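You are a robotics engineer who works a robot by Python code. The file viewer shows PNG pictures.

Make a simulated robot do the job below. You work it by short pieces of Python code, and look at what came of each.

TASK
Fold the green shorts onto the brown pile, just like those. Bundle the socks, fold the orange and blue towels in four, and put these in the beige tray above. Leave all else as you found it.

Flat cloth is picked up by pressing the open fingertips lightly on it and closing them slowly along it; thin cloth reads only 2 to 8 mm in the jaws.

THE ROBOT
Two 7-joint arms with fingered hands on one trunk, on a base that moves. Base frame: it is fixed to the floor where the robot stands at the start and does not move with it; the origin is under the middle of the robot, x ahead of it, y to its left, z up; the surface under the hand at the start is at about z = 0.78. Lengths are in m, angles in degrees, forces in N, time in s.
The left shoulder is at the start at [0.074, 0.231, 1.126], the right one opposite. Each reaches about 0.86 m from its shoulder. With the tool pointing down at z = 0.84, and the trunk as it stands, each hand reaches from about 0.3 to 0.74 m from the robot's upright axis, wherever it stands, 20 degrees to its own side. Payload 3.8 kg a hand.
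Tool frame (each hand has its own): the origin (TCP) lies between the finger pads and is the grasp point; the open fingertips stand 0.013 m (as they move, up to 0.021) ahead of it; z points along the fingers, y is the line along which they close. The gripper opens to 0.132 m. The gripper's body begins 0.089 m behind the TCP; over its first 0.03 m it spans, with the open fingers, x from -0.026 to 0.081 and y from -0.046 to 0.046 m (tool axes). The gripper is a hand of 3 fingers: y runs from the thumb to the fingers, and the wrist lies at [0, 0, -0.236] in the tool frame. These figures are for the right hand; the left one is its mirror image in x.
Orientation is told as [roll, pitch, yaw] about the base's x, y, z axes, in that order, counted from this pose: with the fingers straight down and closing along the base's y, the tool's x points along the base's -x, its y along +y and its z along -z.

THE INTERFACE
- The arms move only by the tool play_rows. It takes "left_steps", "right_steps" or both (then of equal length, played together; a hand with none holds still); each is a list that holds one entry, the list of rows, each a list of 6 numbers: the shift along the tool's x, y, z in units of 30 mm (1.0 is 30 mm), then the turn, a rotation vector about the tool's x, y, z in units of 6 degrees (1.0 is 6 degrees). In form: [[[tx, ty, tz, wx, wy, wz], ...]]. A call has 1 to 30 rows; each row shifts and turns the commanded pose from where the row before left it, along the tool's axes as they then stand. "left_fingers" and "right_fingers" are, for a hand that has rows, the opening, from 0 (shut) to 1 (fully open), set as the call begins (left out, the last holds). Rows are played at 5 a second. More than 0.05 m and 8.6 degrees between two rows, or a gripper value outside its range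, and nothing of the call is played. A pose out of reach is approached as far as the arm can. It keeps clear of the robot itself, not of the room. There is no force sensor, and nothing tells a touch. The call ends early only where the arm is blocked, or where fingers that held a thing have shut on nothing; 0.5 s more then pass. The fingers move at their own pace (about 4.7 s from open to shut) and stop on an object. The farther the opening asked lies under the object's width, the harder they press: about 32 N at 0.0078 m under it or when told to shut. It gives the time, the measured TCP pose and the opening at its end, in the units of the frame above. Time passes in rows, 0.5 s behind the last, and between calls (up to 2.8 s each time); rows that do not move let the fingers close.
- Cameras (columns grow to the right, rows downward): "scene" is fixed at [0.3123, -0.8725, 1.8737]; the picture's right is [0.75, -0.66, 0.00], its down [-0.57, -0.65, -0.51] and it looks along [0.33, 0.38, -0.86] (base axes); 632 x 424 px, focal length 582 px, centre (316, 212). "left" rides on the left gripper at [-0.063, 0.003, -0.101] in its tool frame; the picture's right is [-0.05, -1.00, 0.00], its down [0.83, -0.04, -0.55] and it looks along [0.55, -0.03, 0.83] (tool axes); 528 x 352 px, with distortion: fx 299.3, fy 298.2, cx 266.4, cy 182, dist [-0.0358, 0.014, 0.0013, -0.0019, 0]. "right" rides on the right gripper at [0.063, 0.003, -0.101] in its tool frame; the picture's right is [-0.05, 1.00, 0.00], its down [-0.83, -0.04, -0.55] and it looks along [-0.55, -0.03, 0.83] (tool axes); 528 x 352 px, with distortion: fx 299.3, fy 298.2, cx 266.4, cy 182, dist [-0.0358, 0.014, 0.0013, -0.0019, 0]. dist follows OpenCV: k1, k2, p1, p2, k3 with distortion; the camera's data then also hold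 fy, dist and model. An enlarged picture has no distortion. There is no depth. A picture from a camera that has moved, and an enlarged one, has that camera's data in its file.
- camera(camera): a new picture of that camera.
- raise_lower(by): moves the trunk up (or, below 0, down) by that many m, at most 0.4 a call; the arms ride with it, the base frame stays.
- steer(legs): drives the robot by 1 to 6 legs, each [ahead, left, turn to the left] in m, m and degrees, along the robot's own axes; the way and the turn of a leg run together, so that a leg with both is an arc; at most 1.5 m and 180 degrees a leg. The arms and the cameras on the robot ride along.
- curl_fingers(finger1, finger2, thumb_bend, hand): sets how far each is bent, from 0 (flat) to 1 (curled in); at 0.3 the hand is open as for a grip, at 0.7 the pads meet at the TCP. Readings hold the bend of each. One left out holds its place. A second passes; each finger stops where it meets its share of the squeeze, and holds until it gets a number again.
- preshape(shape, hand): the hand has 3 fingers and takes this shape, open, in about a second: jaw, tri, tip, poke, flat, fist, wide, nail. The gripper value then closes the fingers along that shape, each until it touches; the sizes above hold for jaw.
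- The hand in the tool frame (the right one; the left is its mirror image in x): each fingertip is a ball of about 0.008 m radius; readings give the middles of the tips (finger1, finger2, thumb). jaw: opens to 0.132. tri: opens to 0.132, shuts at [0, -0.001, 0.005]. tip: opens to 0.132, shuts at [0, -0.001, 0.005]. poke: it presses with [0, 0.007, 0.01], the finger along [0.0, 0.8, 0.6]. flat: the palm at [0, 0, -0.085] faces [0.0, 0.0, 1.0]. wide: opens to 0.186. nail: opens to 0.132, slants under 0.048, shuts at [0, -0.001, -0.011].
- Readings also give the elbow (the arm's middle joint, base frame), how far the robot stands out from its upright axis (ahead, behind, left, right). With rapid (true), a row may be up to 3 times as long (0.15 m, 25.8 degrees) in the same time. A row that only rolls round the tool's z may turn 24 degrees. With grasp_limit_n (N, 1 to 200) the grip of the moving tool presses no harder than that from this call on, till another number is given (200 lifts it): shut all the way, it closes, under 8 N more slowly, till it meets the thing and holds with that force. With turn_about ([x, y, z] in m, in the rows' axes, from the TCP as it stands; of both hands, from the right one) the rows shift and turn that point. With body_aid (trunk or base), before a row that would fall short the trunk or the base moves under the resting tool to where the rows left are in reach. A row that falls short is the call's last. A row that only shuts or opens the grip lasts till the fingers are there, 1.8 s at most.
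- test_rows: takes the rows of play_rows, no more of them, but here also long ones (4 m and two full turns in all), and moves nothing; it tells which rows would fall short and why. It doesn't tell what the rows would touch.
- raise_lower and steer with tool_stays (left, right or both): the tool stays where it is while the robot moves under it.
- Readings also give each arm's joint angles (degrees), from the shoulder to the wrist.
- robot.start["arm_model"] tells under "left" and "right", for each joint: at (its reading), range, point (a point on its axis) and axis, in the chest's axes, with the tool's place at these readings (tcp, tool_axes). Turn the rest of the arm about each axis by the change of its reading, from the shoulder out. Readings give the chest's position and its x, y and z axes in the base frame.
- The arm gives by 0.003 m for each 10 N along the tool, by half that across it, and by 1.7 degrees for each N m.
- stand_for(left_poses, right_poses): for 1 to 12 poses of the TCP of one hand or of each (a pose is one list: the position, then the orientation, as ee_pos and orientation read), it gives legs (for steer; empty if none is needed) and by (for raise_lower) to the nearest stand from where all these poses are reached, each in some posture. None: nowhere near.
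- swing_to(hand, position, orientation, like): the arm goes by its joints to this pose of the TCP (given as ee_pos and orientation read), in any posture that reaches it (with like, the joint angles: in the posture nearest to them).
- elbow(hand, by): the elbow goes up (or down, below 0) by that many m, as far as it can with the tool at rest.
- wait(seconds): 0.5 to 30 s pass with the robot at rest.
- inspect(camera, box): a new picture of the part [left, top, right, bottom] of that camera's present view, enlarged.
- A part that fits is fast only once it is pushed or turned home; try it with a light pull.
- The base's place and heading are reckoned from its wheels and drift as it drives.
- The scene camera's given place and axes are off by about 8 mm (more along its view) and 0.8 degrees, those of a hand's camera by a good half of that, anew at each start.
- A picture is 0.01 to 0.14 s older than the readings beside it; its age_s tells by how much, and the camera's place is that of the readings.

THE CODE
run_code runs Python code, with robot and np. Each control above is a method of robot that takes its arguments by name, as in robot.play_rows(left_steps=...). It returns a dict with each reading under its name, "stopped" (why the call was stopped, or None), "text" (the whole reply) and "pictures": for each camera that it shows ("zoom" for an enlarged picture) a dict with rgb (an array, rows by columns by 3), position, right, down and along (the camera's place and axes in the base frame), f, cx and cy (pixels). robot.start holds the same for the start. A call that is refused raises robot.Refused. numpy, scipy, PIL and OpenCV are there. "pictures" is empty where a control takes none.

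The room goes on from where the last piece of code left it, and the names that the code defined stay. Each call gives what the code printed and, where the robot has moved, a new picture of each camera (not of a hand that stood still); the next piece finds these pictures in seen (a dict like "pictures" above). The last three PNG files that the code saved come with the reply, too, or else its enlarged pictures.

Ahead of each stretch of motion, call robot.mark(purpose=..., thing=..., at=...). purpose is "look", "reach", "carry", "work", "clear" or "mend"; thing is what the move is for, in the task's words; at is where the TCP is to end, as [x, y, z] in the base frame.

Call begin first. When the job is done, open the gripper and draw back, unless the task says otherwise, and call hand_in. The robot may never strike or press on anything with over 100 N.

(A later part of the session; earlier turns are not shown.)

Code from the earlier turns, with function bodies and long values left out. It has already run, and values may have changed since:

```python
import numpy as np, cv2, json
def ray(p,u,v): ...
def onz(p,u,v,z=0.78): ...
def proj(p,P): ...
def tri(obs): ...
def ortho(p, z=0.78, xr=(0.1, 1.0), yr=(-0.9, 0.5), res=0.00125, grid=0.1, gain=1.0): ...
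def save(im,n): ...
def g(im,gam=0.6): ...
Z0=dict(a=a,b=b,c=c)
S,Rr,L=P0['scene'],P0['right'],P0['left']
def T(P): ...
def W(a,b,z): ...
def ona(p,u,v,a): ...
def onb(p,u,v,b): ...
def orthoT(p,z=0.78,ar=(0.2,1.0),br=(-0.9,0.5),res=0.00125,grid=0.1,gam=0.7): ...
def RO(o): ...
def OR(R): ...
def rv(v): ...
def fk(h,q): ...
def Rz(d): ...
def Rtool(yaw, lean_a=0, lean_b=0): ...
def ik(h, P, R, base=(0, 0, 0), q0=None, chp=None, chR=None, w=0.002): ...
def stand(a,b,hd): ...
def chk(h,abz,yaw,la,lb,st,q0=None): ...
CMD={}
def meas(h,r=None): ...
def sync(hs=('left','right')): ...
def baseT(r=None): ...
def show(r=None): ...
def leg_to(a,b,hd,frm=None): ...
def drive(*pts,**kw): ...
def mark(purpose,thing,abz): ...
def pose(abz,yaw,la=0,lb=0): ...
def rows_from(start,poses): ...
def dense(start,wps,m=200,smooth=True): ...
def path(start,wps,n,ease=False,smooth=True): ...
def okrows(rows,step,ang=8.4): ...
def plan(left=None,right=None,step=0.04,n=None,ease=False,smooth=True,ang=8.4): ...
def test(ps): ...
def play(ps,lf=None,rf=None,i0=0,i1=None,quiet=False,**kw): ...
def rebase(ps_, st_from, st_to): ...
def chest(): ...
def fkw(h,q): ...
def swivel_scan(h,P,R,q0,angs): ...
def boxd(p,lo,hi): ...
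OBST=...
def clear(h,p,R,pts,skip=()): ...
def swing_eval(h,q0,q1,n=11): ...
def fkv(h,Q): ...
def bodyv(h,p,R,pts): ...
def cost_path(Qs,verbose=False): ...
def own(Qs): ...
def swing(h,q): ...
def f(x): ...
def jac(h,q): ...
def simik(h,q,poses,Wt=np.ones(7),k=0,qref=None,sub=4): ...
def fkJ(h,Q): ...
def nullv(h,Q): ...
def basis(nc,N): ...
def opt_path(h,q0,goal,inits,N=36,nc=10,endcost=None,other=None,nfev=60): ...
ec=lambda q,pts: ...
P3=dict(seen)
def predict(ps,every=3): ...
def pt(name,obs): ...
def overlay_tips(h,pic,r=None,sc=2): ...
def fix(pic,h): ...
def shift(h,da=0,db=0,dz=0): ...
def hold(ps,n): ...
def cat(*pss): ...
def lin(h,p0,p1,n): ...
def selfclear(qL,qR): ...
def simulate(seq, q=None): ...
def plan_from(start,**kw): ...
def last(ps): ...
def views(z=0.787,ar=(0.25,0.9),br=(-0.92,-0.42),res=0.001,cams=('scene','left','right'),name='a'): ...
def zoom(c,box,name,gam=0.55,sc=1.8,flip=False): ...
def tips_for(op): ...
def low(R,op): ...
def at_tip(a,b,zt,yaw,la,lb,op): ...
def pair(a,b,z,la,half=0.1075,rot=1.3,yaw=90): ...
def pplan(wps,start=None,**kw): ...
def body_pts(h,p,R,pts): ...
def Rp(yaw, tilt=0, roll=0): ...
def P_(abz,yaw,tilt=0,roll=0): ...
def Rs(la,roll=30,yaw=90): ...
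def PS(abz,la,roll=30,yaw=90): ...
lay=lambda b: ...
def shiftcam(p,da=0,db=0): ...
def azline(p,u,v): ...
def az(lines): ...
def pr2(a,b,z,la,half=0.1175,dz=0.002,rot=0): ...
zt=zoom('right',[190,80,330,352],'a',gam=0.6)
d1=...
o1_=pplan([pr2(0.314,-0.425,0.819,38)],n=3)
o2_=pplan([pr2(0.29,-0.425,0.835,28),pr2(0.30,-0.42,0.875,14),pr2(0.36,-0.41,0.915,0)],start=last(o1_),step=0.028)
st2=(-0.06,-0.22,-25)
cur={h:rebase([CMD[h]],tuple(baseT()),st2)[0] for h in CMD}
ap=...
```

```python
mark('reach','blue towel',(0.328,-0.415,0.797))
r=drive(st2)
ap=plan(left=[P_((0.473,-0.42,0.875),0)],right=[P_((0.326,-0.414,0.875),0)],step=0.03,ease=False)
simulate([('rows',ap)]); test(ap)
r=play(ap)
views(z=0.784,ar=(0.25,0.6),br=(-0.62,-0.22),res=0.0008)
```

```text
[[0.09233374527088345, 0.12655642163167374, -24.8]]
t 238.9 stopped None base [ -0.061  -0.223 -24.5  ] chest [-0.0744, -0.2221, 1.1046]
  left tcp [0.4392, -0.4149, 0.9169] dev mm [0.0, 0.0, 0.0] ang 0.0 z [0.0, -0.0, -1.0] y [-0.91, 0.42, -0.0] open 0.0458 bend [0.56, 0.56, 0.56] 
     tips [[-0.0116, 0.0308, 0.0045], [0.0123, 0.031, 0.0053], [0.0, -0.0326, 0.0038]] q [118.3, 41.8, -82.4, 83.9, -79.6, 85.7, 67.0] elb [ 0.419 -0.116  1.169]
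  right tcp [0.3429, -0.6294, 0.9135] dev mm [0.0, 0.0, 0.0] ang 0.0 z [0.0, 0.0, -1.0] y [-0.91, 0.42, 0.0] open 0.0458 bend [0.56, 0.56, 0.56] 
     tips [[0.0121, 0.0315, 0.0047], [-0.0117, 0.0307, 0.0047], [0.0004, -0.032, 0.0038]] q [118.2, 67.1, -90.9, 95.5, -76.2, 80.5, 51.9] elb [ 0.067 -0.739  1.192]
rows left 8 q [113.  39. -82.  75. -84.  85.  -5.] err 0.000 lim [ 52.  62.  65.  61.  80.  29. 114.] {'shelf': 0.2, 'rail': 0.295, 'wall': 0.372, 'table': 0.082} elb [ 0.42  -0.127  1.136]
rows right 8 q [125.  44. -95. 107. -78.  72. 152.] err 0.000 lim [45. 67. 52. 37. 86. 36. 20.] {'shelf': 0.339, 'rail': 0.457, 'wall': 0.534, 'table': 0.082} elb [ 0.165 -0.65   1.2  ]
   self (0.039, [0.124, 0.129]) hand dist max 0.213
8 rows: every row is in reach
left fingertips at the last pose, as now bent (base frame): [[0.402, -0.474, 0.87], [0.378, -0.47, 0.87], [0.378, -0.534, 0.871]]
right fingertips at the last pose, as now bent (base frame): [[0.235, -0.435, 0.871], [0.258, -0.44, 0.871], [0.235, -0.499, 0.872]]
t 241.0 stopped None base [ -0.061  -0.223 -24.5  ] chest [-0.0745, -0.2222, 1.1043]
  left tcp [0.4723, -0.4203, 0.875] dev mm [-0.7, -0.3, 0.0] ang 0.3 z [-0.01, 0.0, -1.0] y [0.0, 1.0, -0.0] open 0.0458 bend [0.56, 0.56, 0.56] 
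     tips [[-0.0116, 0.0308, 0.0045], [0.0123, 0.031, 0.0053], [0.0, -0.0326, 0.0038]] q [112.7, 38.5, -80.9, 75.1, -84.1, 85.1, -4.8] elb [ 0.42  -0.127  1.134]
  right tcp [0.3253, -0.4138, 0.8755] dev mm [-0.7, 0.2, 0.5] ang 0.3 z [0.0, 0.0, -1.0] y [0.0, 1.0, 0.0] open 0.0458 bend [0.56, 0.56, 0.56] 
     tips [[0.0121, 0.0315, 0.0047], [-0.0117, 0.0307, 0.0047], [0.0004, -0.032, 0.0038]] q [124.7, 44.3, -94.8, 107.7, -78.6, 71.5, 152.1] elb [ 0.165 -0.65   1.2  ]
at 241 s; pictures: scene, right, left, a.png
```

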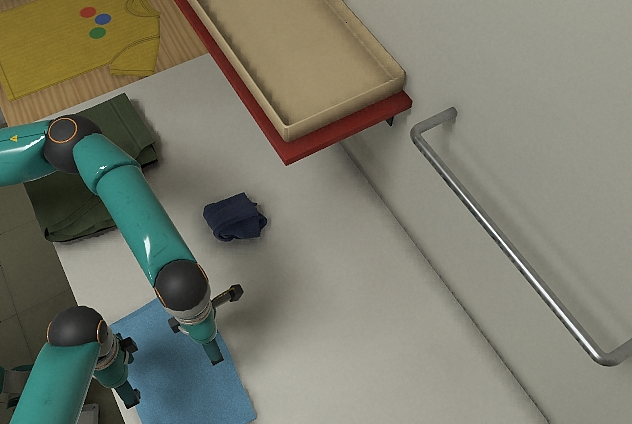

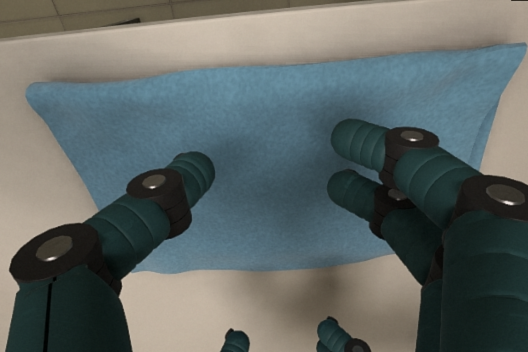

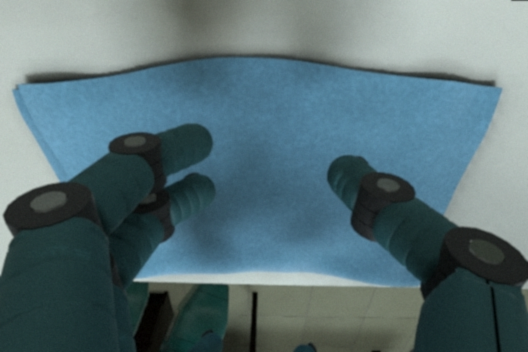

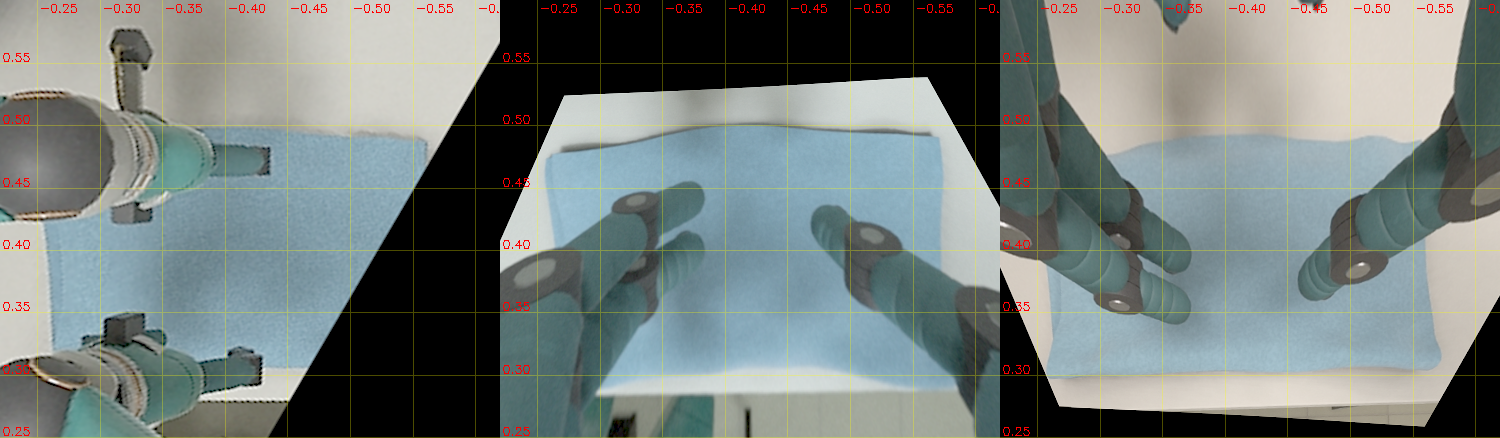

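```python
pp=plan(left=[P_((0.473,-0.416,0.7965),0,-1)],right=[P_((0.329,-0.414,0.7945),0,-1)],step=0.02,ease=True)
r=play(pp)
```

```text
t 242.6 stopped None base [ -0.061  -0.223 -24.5  ] chest [-0.075, -0.2218, 1.1043]
  left tcp [0.4731, -0.4167, 0.7998] dev mm [0.1, -0.7, 3.3] ang 0.4 z [0.01, 0.01, -1.0] y [-0.0, 1.0, 0.01] open 0.0458 bend [0.56, 0.56, 0.56] 
     tips [[-0.0116, 0.0308, 0.0045], [0.0123, 0.031, 0.0053], [0.0, -0.0326, 0.0038]] q [106.6, 35.8, -84.0, 73.5, -89.1, 79.2, -4.6] elb [ 0.419 -0.132  1.094]
  right tcp [0.3291, -0.4136, 0.7973] dev mm [0.1, 0.4, 2.8] ang 0.2 z [0.0, 0.02, -1.0] y [0.0, 1.0, 0.02] open 0.0458 bend [0.57, 0.57, 0.56] 
     tips [[0.0112, 0.0303, 0.0053], [-0.0122, 0.0296, 0.0054], [0.0004, -0.032, 0.0038]] q [116.9, 40.4, -98.7, 104.6, -86.6, 65.6, 152.8] elb [ 0.179 -0.647  1.151]
at 243 s; pictures: scene, right, left
```

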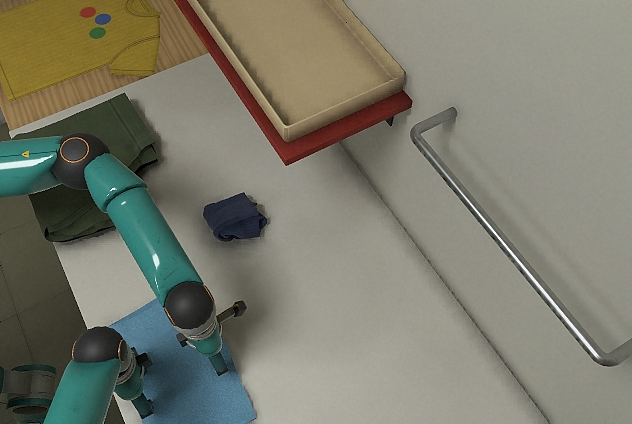

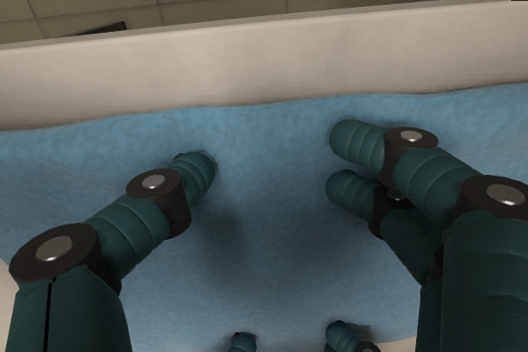

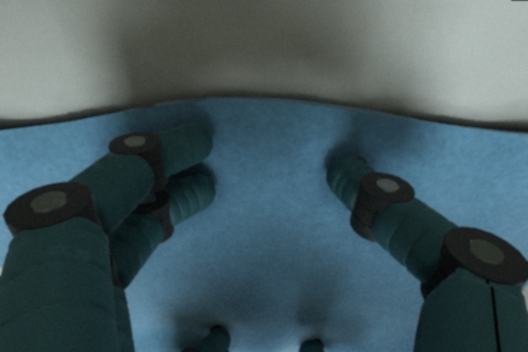

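```python
mark('work','blue towel',(0.44,-0.51,0.97))
r=play(hold({'left':[CMD['left']],'right':[CMD['right']]},9),lf=0,rf=0,grasp_limit_n=30)
za=zoom('left',[140,20,400,240],'a',gam=0.6)
H=0.073
up=pplan([pair(0.401,-0.415,0.86,0,half=H,rot=-90),pair(0.405,-0.42,0.945,5,half=H,rot=-78),pair(0.43,-0.446,0.975,22,half=H,rot=-24.5)],step=0.025,ease=True)
simulate([('rows',up)]); test(up)
```

```text
t 246.9 stopped None base [ -0.061  -0.223 -24.5  ] chest [-0.0748, -0.2216, 1.104]
  left tcp [0.4722, -0.4161, 0.7998] dev mm [-0.8, -0.1, 3.3] ang 0.3 z [0.0, 0.01, -1.0] y [0.0, 1.0, 0.01] open 0.0046 bend [0.71, 0.69, 0.68] 
     tips [[-0.0125, 0.0052, 0.0049], [0.0119, 0.0106, 0.0036], [0.0, -0.0114, 0.003]] q [106.7, 35.8, -84.0, 73.7, -89.0, 79.3, -4.6] elb [ 0.419 -0.132  1.094]
  right tcp [0.3299, -0.4123, 0.7978] dev mm [0.9, 1.7, 3.3] ang 0.2 z [0.0, 0.02, -1.0] y [0.0, 1.0, 0.02] open 0.0053 bend [0.69, 0.69, 0.69] 
     tips [[0.0122, 0.011, 0.0055], [-0.0119, 0.0097, 0.0049], [0.0002, -0.0094, 0.0025]] q [116.9, 40.4, -98.6, 104.6, -86.7, 65.4, 152.8] elb [ 0.179 -0.647  1.151]
rows left 25 q [121.  55. -80. 107. -97.  83.  81.] err 0.000 lim [49. 59. 63. 37. 67. 28. 91.] {'shelf': 0.161, 'rail': 0.293, 'wall': 0.371, 'table': 0.014} elb [ 0.421 -0.047  1.2  ]
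rows right 25 q [130.  56. -91. 108. -92.  75.  81.] err 0.000 lim [38. 64. 49. 35. 72. 33. 19.] {'shelf': 0.334, 'rail': 0.414, 'wall': 0.492, 'table': 0.012} elb [ 0.113 -0.689  1.236]
   self (0.037, [0.122, 0.126]) hand dist max 0.146
25 rows: every row is in reach
left fingertips at the last pose, as now bent (base frame): [[0.384, -0.449, 0.969], [0.366, -0.466, 0.968], [0.389, -0.467, 0.977]]
right fingertips at the last pose, as now bent (base frame): [[0.281, -0.583, 0.967], [0.295, -0.564, 0.967], [0.303, -0.584, 0.977]]
at 247 s; pictures: scene, right, left, a.png
```

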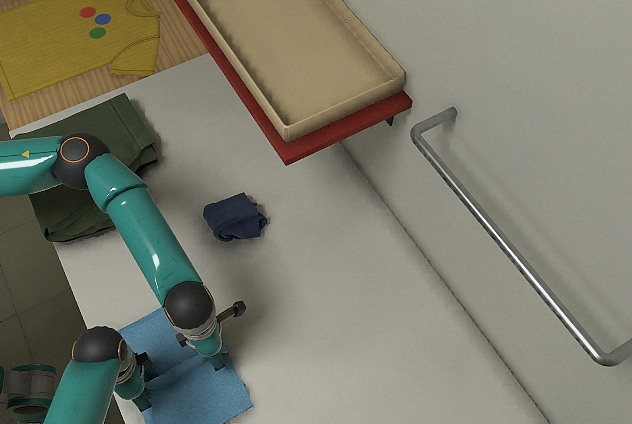

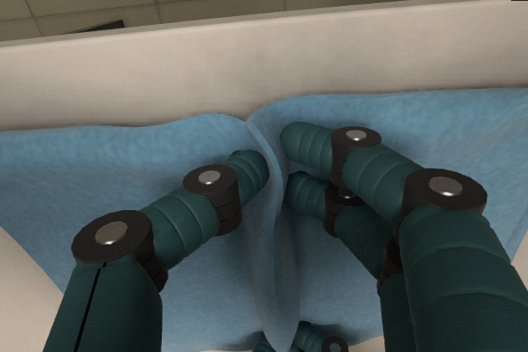

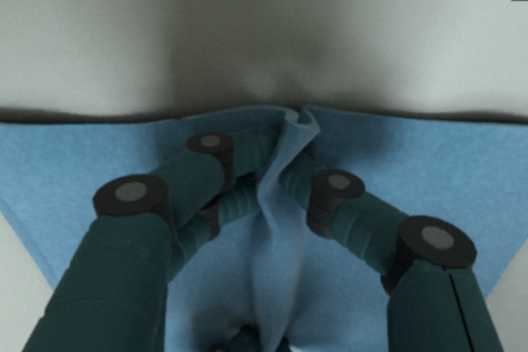

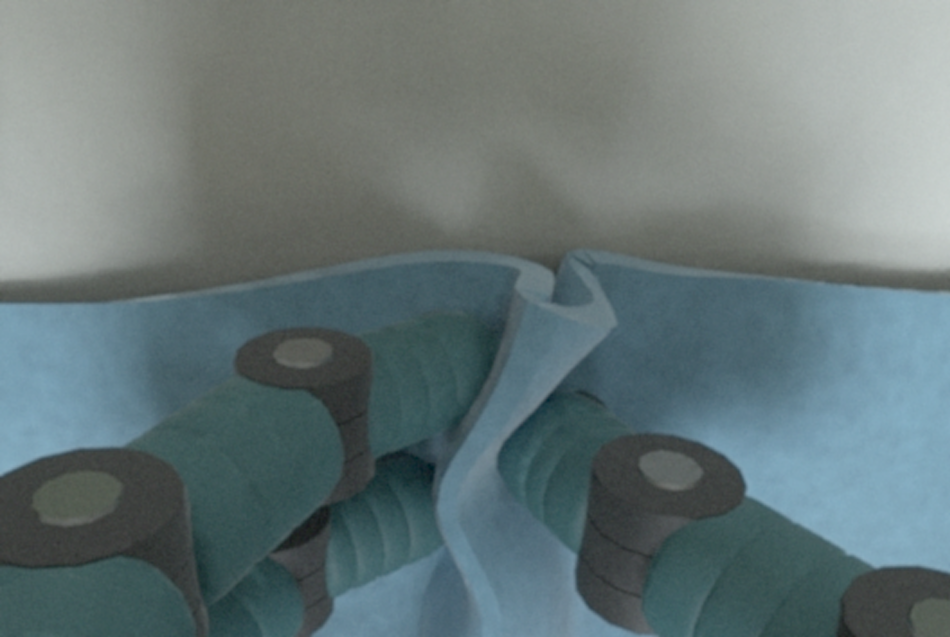

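```python
r=play(up,i1=10)
```

```text
t 249.4 stopped None base [ -0.061  -0.223 -24.5  ] chest [-0.0745, -0.2222, 1.1043]
  left tcp [0.4747, -0.4034, 0.9501] dev mm [-1.6, -1.0, 0.4] ang 0.3 z [0.04, -0.1, -0.99] y [-0.27, 0.96, -0.11] open 0.0038 bend [0.71, 0.7, 0.68] 
     tips [[-0.0123, 0.0043, 0.0052], [0.0119, 0.0084, 0.0042], [0.0003, -0.0112, 0.0026]] q [117.6, 47.6, -78.0, 84.9, -81.6, 85.0, 13.6] elb [ 0.424 -0.084  1.175]
  right tcp [0.3363, -0.4399, 0.9504] dev mm [0.6, 0.3, 1.2] ang 0.2 z [0.04, -0.1, -0.99] y [-0.27, 0.96, -0.11] open 0.0049 bend [0.7, 0.69, 0.69] 
     tips [[0.012, 0.01, 0.0037], [-0.0119, 0.0097, 0.0049], [0.0002, -0.0094, 0.0025]] q [131.0, 47.2, -90.8, 105.9, -75.3, 81.7, 133.6] elb [ 0.149 -0.651  1.238]
at 249 s; pictures: scene, right, left
```

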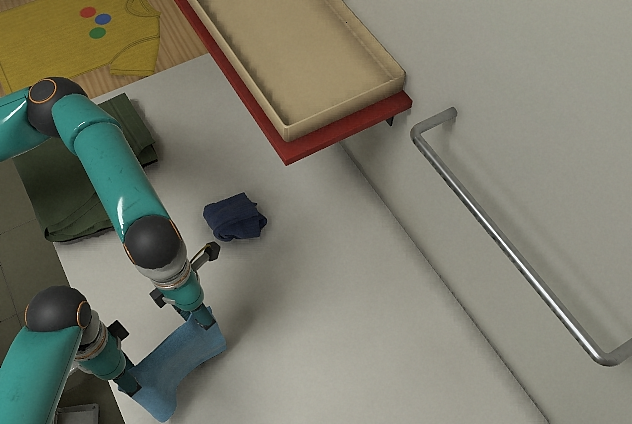

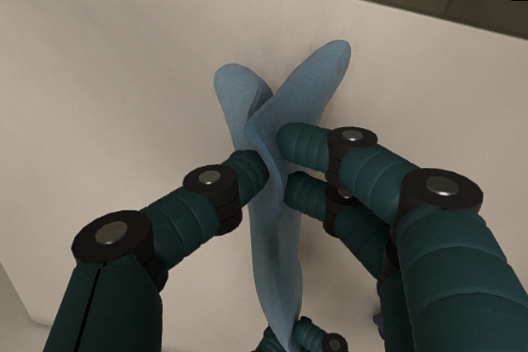

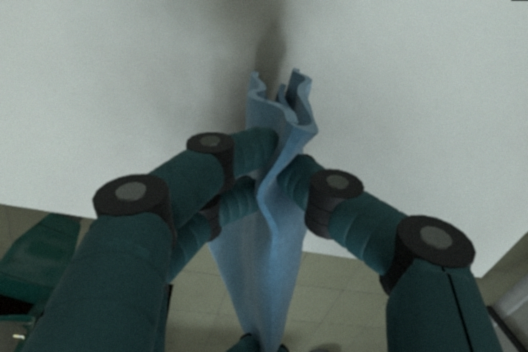

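```python
r=play(up,i0=10)
mark('carry','blue towel',(0.272,-0.29,0.805))
r=drive((-0.21,-0.215,0))
views(z=0.78,ar=(0.15,0.6),br=(-0.45,0.05),res=0.001,cams=('left','right'))
```

```text
t 255.9 stopped None base [ -0.061  -0.223 -24.5  ] chest [-0.0745, -0.222, 1.1047]
  left tcp [0.4586, -0.3829, 0.976] dev mm [-1.7, -3.4, 1.0] ang 0.7 z [0.34, -0.17, -0.93] y [-0.84, 0.39, -0.38] open 0.0038 bend [0.71, 0.7, 0.68] 
     tips [[-0.0123, 0.0043, 0.0052], [0.0119, 0.0084, 0.0042], [0.0003, -0.0112, 0.0026]] q [121.3, 54.7, -79.6, 107.6, -97.1, 82.8, 80.5] elb [ 0.421 -0.047  1.202]
  right tcp [0.4002, -0.5079, 0.9758] dev mm [0.4, 4.6, 0.8] ang 0.6 z [0.34, -0.15, -0.93] y [-0.84, 0.38, -0.37] open 0.0046 bend [0.7, 0.69, 0.69] 
     tips [[0.0127, 0.009, 0.004], [-0.0119, 0.0089, 0.005], [0.0002, -0.0094, 0.0025]] q [129.6, 56.0, -90.7, 108.0, -92.2, 75.1, 80.8] elb [ 0.114 -0.688  1.237]
[[-0.14880566020411973, -0.024208601724514747, 24.5]]
t 258.1 stopped None base [-0.209 -0.214 -0.1  ] chest [-0.2136, -0.1739, 1.105]
  left tcp [0.331, -0.1452, 0.9759] dev mm [0.0, 0.0, 0.0] ang 0.0 z [0.38, -0.01, -0.93] y [-0.93, 0.01, -0.38] open 0.0038 bend [0.71, 0.7, 0.68] 
     tips [[-0.0123, 0.0043, 0.0052], [0.0119, 0.0084, 0.0042], [0.0003, -0.0093, 0.0029]] q [121.3, 54.7, -79.6, 107.6, -97.1, 82.9, 80.6] elb [0.157 0.144 1.202]
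  right tcp [0.3297, -0.2836, 0.9757] dev mm [0.0, 0.0, 0.0] ang 0.0 z [0.37, 0.01, -0.93] y [-0.93, -0.0, -0.37] open 0.0042 bend [0.7, 0.69, 0.69] 
     tips [[0.0127, 0.009, 0.004], [-0.0119, 0.0089, 0.005], [0.0001, -0.0092, 0.0027]] q [129.6, 56.1, -90.7, 108.1, -92.2, 75.1, 80.9] elb [ 0.144 -0.566  1.237]
at 258 s; pictures: scene, right, left, a.png
```

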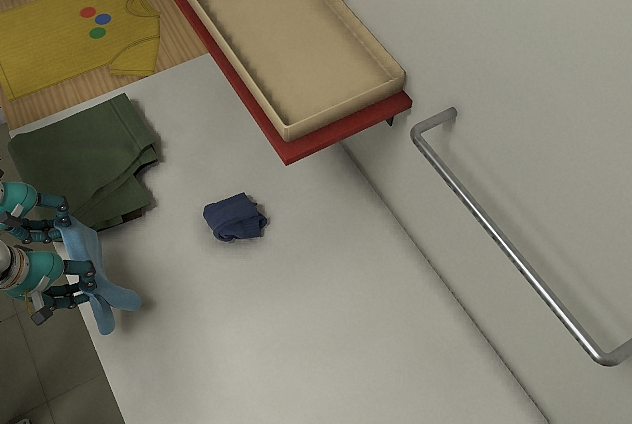

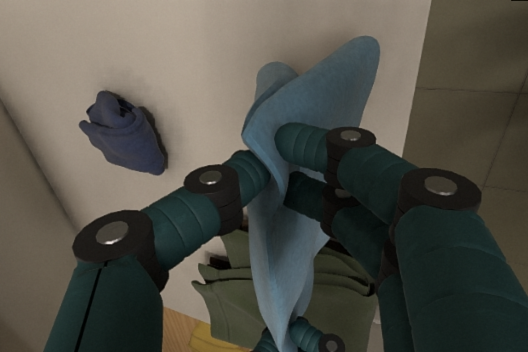

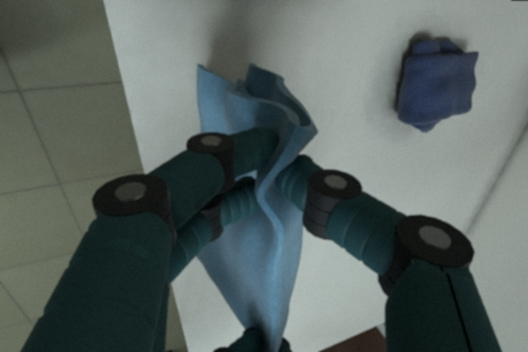

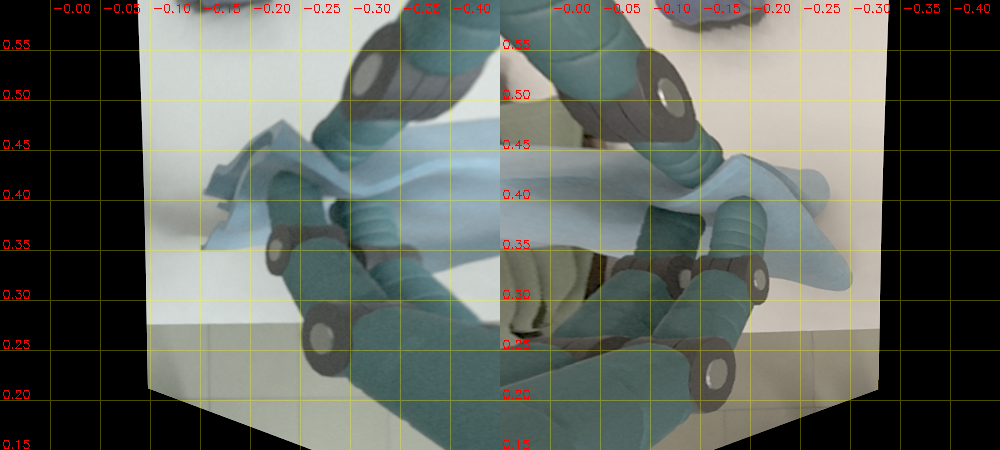

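```python
H=0.066
pq=lambda a,z,la,b=-0.215:pair(a,b,z,la,half=H,rot=0)
d1=pplan([pq(0.41,0.955,40),pq(0.425,0.915,48),pq(0.385,0.878,49),pq(0.325,0.835,48),pq(0.27,0.808,45)],step=0.022,ease=True)
simulate([('rows',d1)]); test(d1)
r=play(d1)
zs=zoom('scene',[20,220,220,370],'a',gam=0.6)
```

```text
rows left 23 q [ 101.   44.  -96.  129. -152.   91.  117.] err 0.000 lim [49. 67. 51. 15. 12. 24. 55.] {'shelf': 0.278, 'rail': 0.482, 'wall': 0.492, 'table': 0.017} elb [0.176 0.124 1.074]
rows right 23 q [ 109.   44. -105.  130. -150.   87.  124.] err 0.000 lim [41. 67. 42. 14. 14. 28. 48.] {'shelf': 0.278, 'rail': 0.431, 'wall': 0.493, 'table': 0.017} elb [ 0.181 -0.535  1.112]
   self (0.028, [0.112, 0.114]) hand dist max 0.138
23 rows: every row is in reach
left fingertips at the last pose, as now bent (base frame): [[0.24, -0.186, 0.802], [0.231, -0.209, 0.799], [0.246, -0.2, 0.813]]
right fingertips at the last pose, as now bent (base frame): [[0.205, -0.338, 0.799], [0.21, -0.314, 0.799], [0.219, -0.328, 0.813]]
t 264.9 stopped None base [-0.209 -0.215 -0.1  ] chest [-0.2141, -0.1738, 1.1048]
  left tcp [0.2703, -0.1498, 0.8085] dev mm [0.3, -0.8, 0.5] ang 0.4 z [0.71, -0.0, -0.7] y [-0.7, 0.0, -0.71] open 0.0042 bend [0.72, 0.71, 0.68] 
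     tips [[-0.0123, 0.0043, 0.0052], [0.0119, 0.0078, 0.0039], [0.0003, -0.0093, 0.0029]] q [101.2, 44.3, -96.6, 129.1, -152.4, 91.6, 116.9] elb [0.176 0.123 1.074]
  right tcp [0.2699, -0.2812, 0.8089] dev mm [-0.1, -0.2, 0.9] ang 0.2 z [0.71, -0.0, -0.7] y [-0.7, -0.0, -0.71] open 0.0042 bend [0.7, 0.7, 0.69] 
     tips [[0.0116, 0.0076, 0.004], [-0.0124, 0.0084, 0.0042], [0.0006, -0.0101, 0.0042]] q [108.6, 44.2, -104.5, 129.8, -150.2, 87.5, 123.2] elb [ 0.18  -0.536  1.11 ]
at 265 s; pictures: scene, right, left, a.png
```

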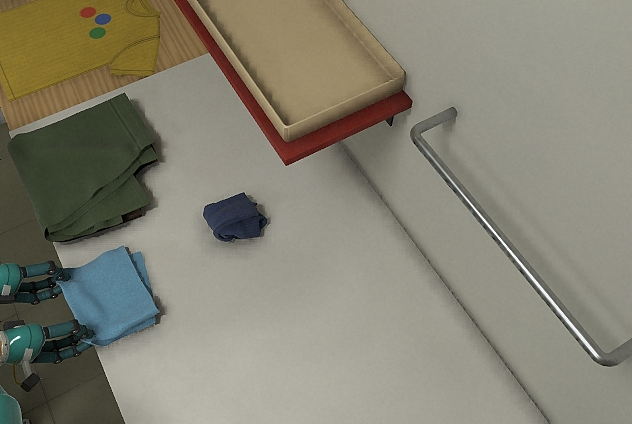

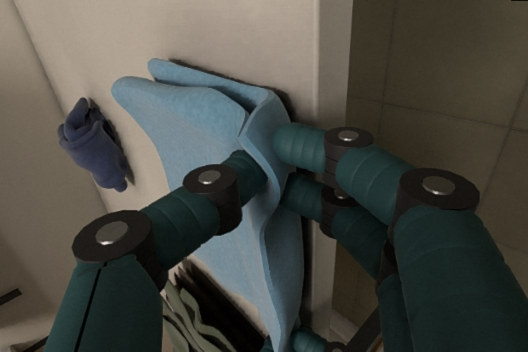

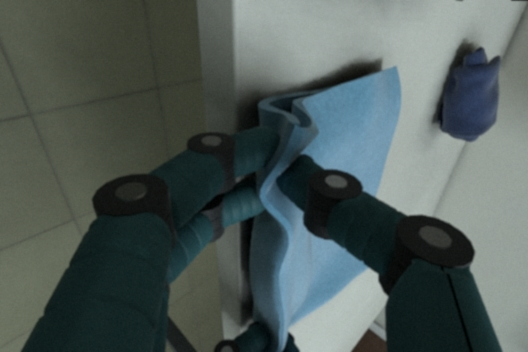

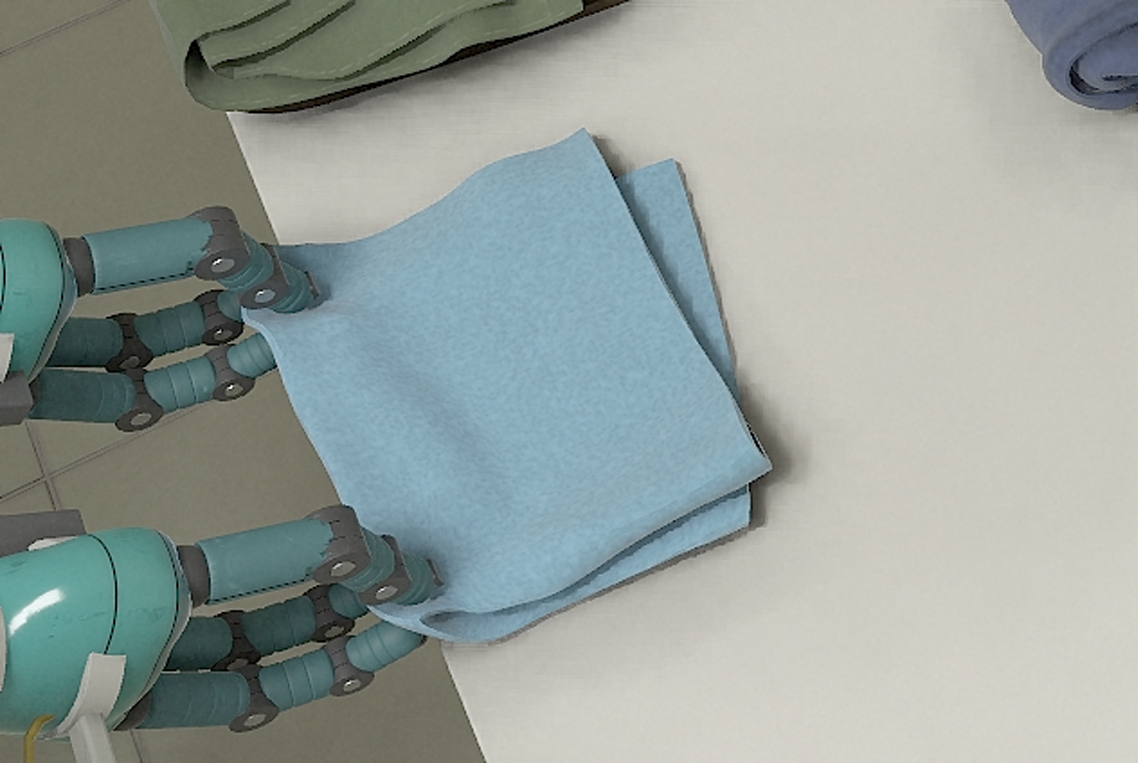

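```python
mark('clear','blue towel',(0.27,-0.33,1.0))
o1_=pplan([pq(0.268,0.812,43)],n=3)
o2_=plan_from(last(o1_),left=[PS((0.235,-0.145,0.83),33,0),PS((0.23,-0.12,0.90),18,0),PS((0.27,-0.07,1.06),10,0)],right=[PS((0.235,-0.285,0.83),33,0),PS((0.23,-0.30,0.90),18,0),PS((0.27,-0.32,1.06),10,0)],step=0.04)
simulate([('rows',o1_),('rows',o2_)])
r=play(cat(o1_,o2_),lf=0.045,rf=0.045)
p3=fix(P3['right'],'right')
for uv in[(205,100),(245,260),(270,335)]: print('corner',T(ona(p3,*uv,0.94)))
print('left cam white thing',[T(onz(L,*uv,0)) for uv in[(0,135),(12,175),(0,197)]])
save(cv2.resize(g(L['rgb'][:260,:200],0.6),None,fx=3,fy=3,interpolation=cv2.INTER_CUBIC),'a')
zs=zoom('scene',[20,220,220,370],'b',gam=0.6)
```

```text
rows left 3 q [ 102.   45.  -95.  129. -149.   90.  116.] err 0.000 lim [68. 68. 51. 15. 13. 24. 56.] {'shelf': 0.467, 'rail': 0.63, 'wall': 0.645, 'table': 0.018} elb [0.175 0.126 1.081]
rows right 3 q [ 109.   45. -103.  130. -147.   86.  122.] err 0.000 lim [61. 68. 43. 14. 15. 28. 49.] {'shelf': 0.467, 'rail': 0.591, 'wall': 0.645, 'table': 0.018} elb [ 0.179 -0.54   1.116]
   self (0.028, [0.112, 0.114]) hand dist max 0.132
rows left 9 q [124.  67. -69. 109. -76.  97.  71.] err 0.000 lim [46. 70. 55. 11. 24. 18. 57.] {'shelf': 0.375, 'rail': 0.621, 'wall': 0.607, 'table': 0.042} elb [0.116 0.2   1.229]
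rows right 9 q [134.  63. -80. 106. -73.  91.  73.] err 0.000 lim [36. 70. 46. 11. 25. 24. 52.] {'shelf': 0.375, 'rail': 0.535, 'wall': 0.607, 'table': 0.042} elb [ 0.117 -0.596  1.261]
   self (0.032, [0.099, 0.1]) hand dist max 0.250
t 268.4 stopped None base [-0.209 -0.215 -0.1  ] chest [-0.2145, -0.1737, 1.1053]
  left tcp [0.269, -0.0703, 1.06] dev mm [-1.0, -0.3, 0.0] ang 0.2 z [0.18, -0.0, -0.98] y [-0.98, -0.0, -0.18] open 0.0458 bend [0.56, 0.56, 0.56] 
     tips [[-0.0121, 0.031, 0.006], [0.0122, 0.0306, 0.0046], [-0.001, -0.0312, 0.0038]] q [123.3, 67.0, -68.0, 108.9, -76.5, 97.5, 71.6] elb [0.117 0.2   1.226]
  right tcp [0.2704, -0.3186, 1.0603] dev mm [0.4, 1.4, 0.3] ang 0.2 z [0.18, -0.0, -0.98] y [-0.98, -0.0, -0.18] open 0.0465 bend [0.56, 0.56, 0.56] 
     tips [[0.0124, 0.0309, 0.005], [-0.0117, 0.0302, 0.0054], [-0.0005, -0.0321, 0.0042]] q [133.5, 62.8, -80.6, 106.3, -72.8, 90.7, 72.8] elb [ 0.117 -0.595  1.262]
corner [0.94  1.364 0.828]
corner [0.94  1.03  1.772]
corner [0.94  1.112 2.349]
left cam white thing [array([-0.457,  1.155,  0.   ]), array([-0.693,  1.149,  0.   ]), array([-0.866,  1.248,  0.   ])]
at 268 s; pictures: scene, right, left, a.png, b.png
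```

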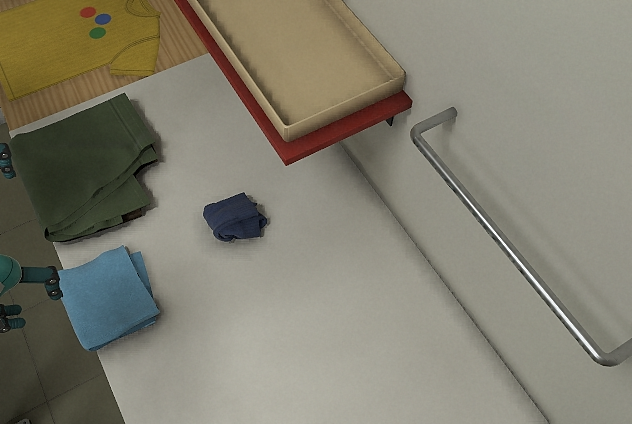

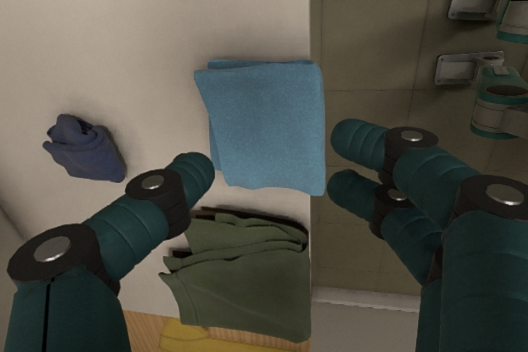

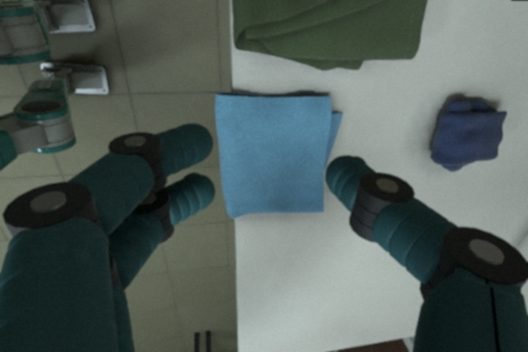

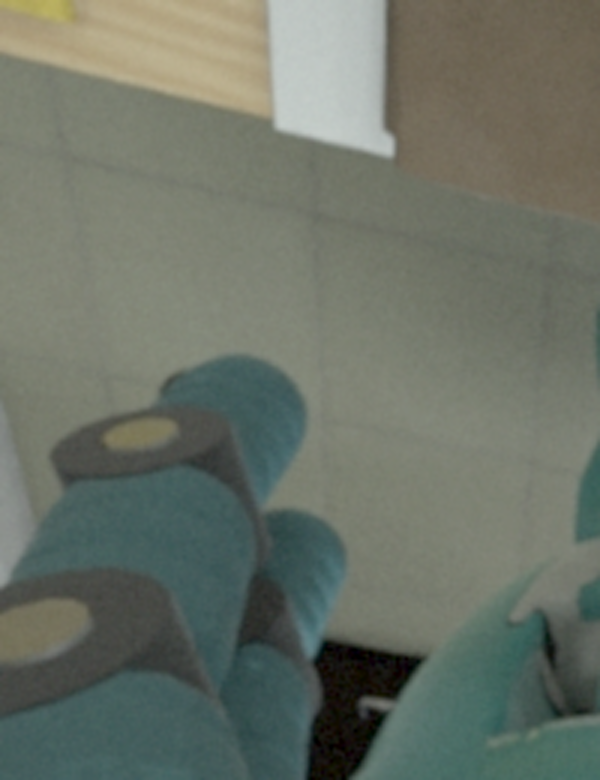

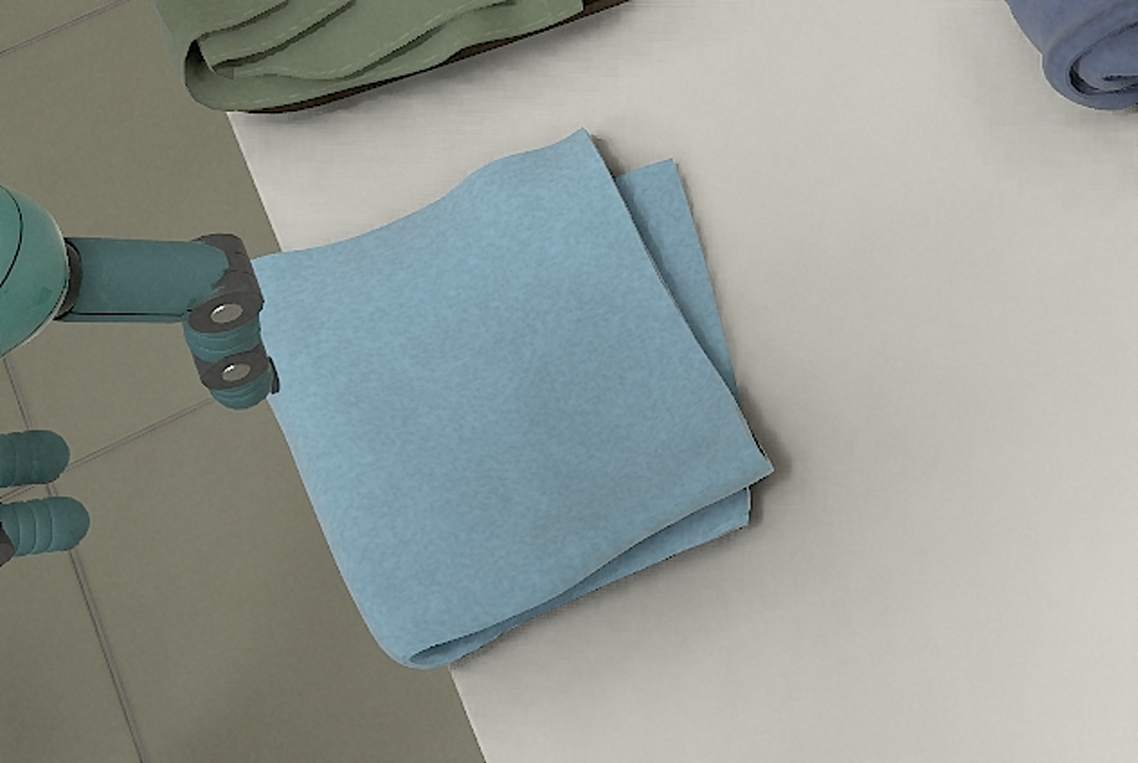

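```python
print(OBST)
show()
ims=[]
for c in('left','right'):
    p=robot.camera(camera=c)['pictures'][c]; ims.append(g(p['rgb'],0.6))
save(cv2.resize(np.hstack(ims),None,fx=1.5,fy=1.5,interpolation=cv2.INTER_CUBIC),'a')
p=robot.camera(camera='scene')['pictures']['scene']; save(cv2.resize(g(p['rgb'],0.7),None,fx=2,fy=2,interpolation=cv2.INTER_CUBIC),'b')
```

```text
{'shelf': ((0.698, -0.31, 1.1), (0.95, 0.3, 1.17)), 'rail': ((0.852, -0.81, 1.0), (0.95, -0.4, 1.215)), 'wall': ((0.93, -3, 0), (2, 3, 3)), 'table': ((0.28, -0.83, 0.7), (0.95, 1.5, 0.78))}
t 268.4 stopped None base [-0.209 -0.215 -0.1  ] chest [-0.2145, -0.1737, 1.1053]
  left tcp [0.269, -0.0703, 1.06] dev mm [-1.0, -0.3, 0.0] ang 0.2 z [0.18, -0.0, -0.98] y [-0.98, -0.0, -0.18] open 0.0458 bend [0.56, 0.56, 0.56] 
     tips [[-0.0121, 0.031, 0.006], [0.0122, 0.0306, 0.0046], [-0.001, -0.0312, 0.0038]] q [123.3, 67.0, -68.0, 108.9, -76.5, 97.5, 71.6] elb [0.117 0.2   1.226]
  right tcp [0.2704, -0.3186, 1.0603] dev mm [0.4, 1.4, 0.3] ang 0.2 z [0.18, -0.0, -0.98] y [-0.98, -0.0, -0.18] open 0.0465 bend [0.56, 0.56, 0.56] 
     tips [[0.0124, 0.0309, 0.005], [-0.0117, 0.0302, 0.0054], [-0.0005, -0.0321, 0.0042]] q [133.5, 62.8, -80.6, 106.3, -72.8, 90.7, 72.8] elb [ 0.117 -0.595  1.262]
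at 268 s; pictures: a.png, b.png
```

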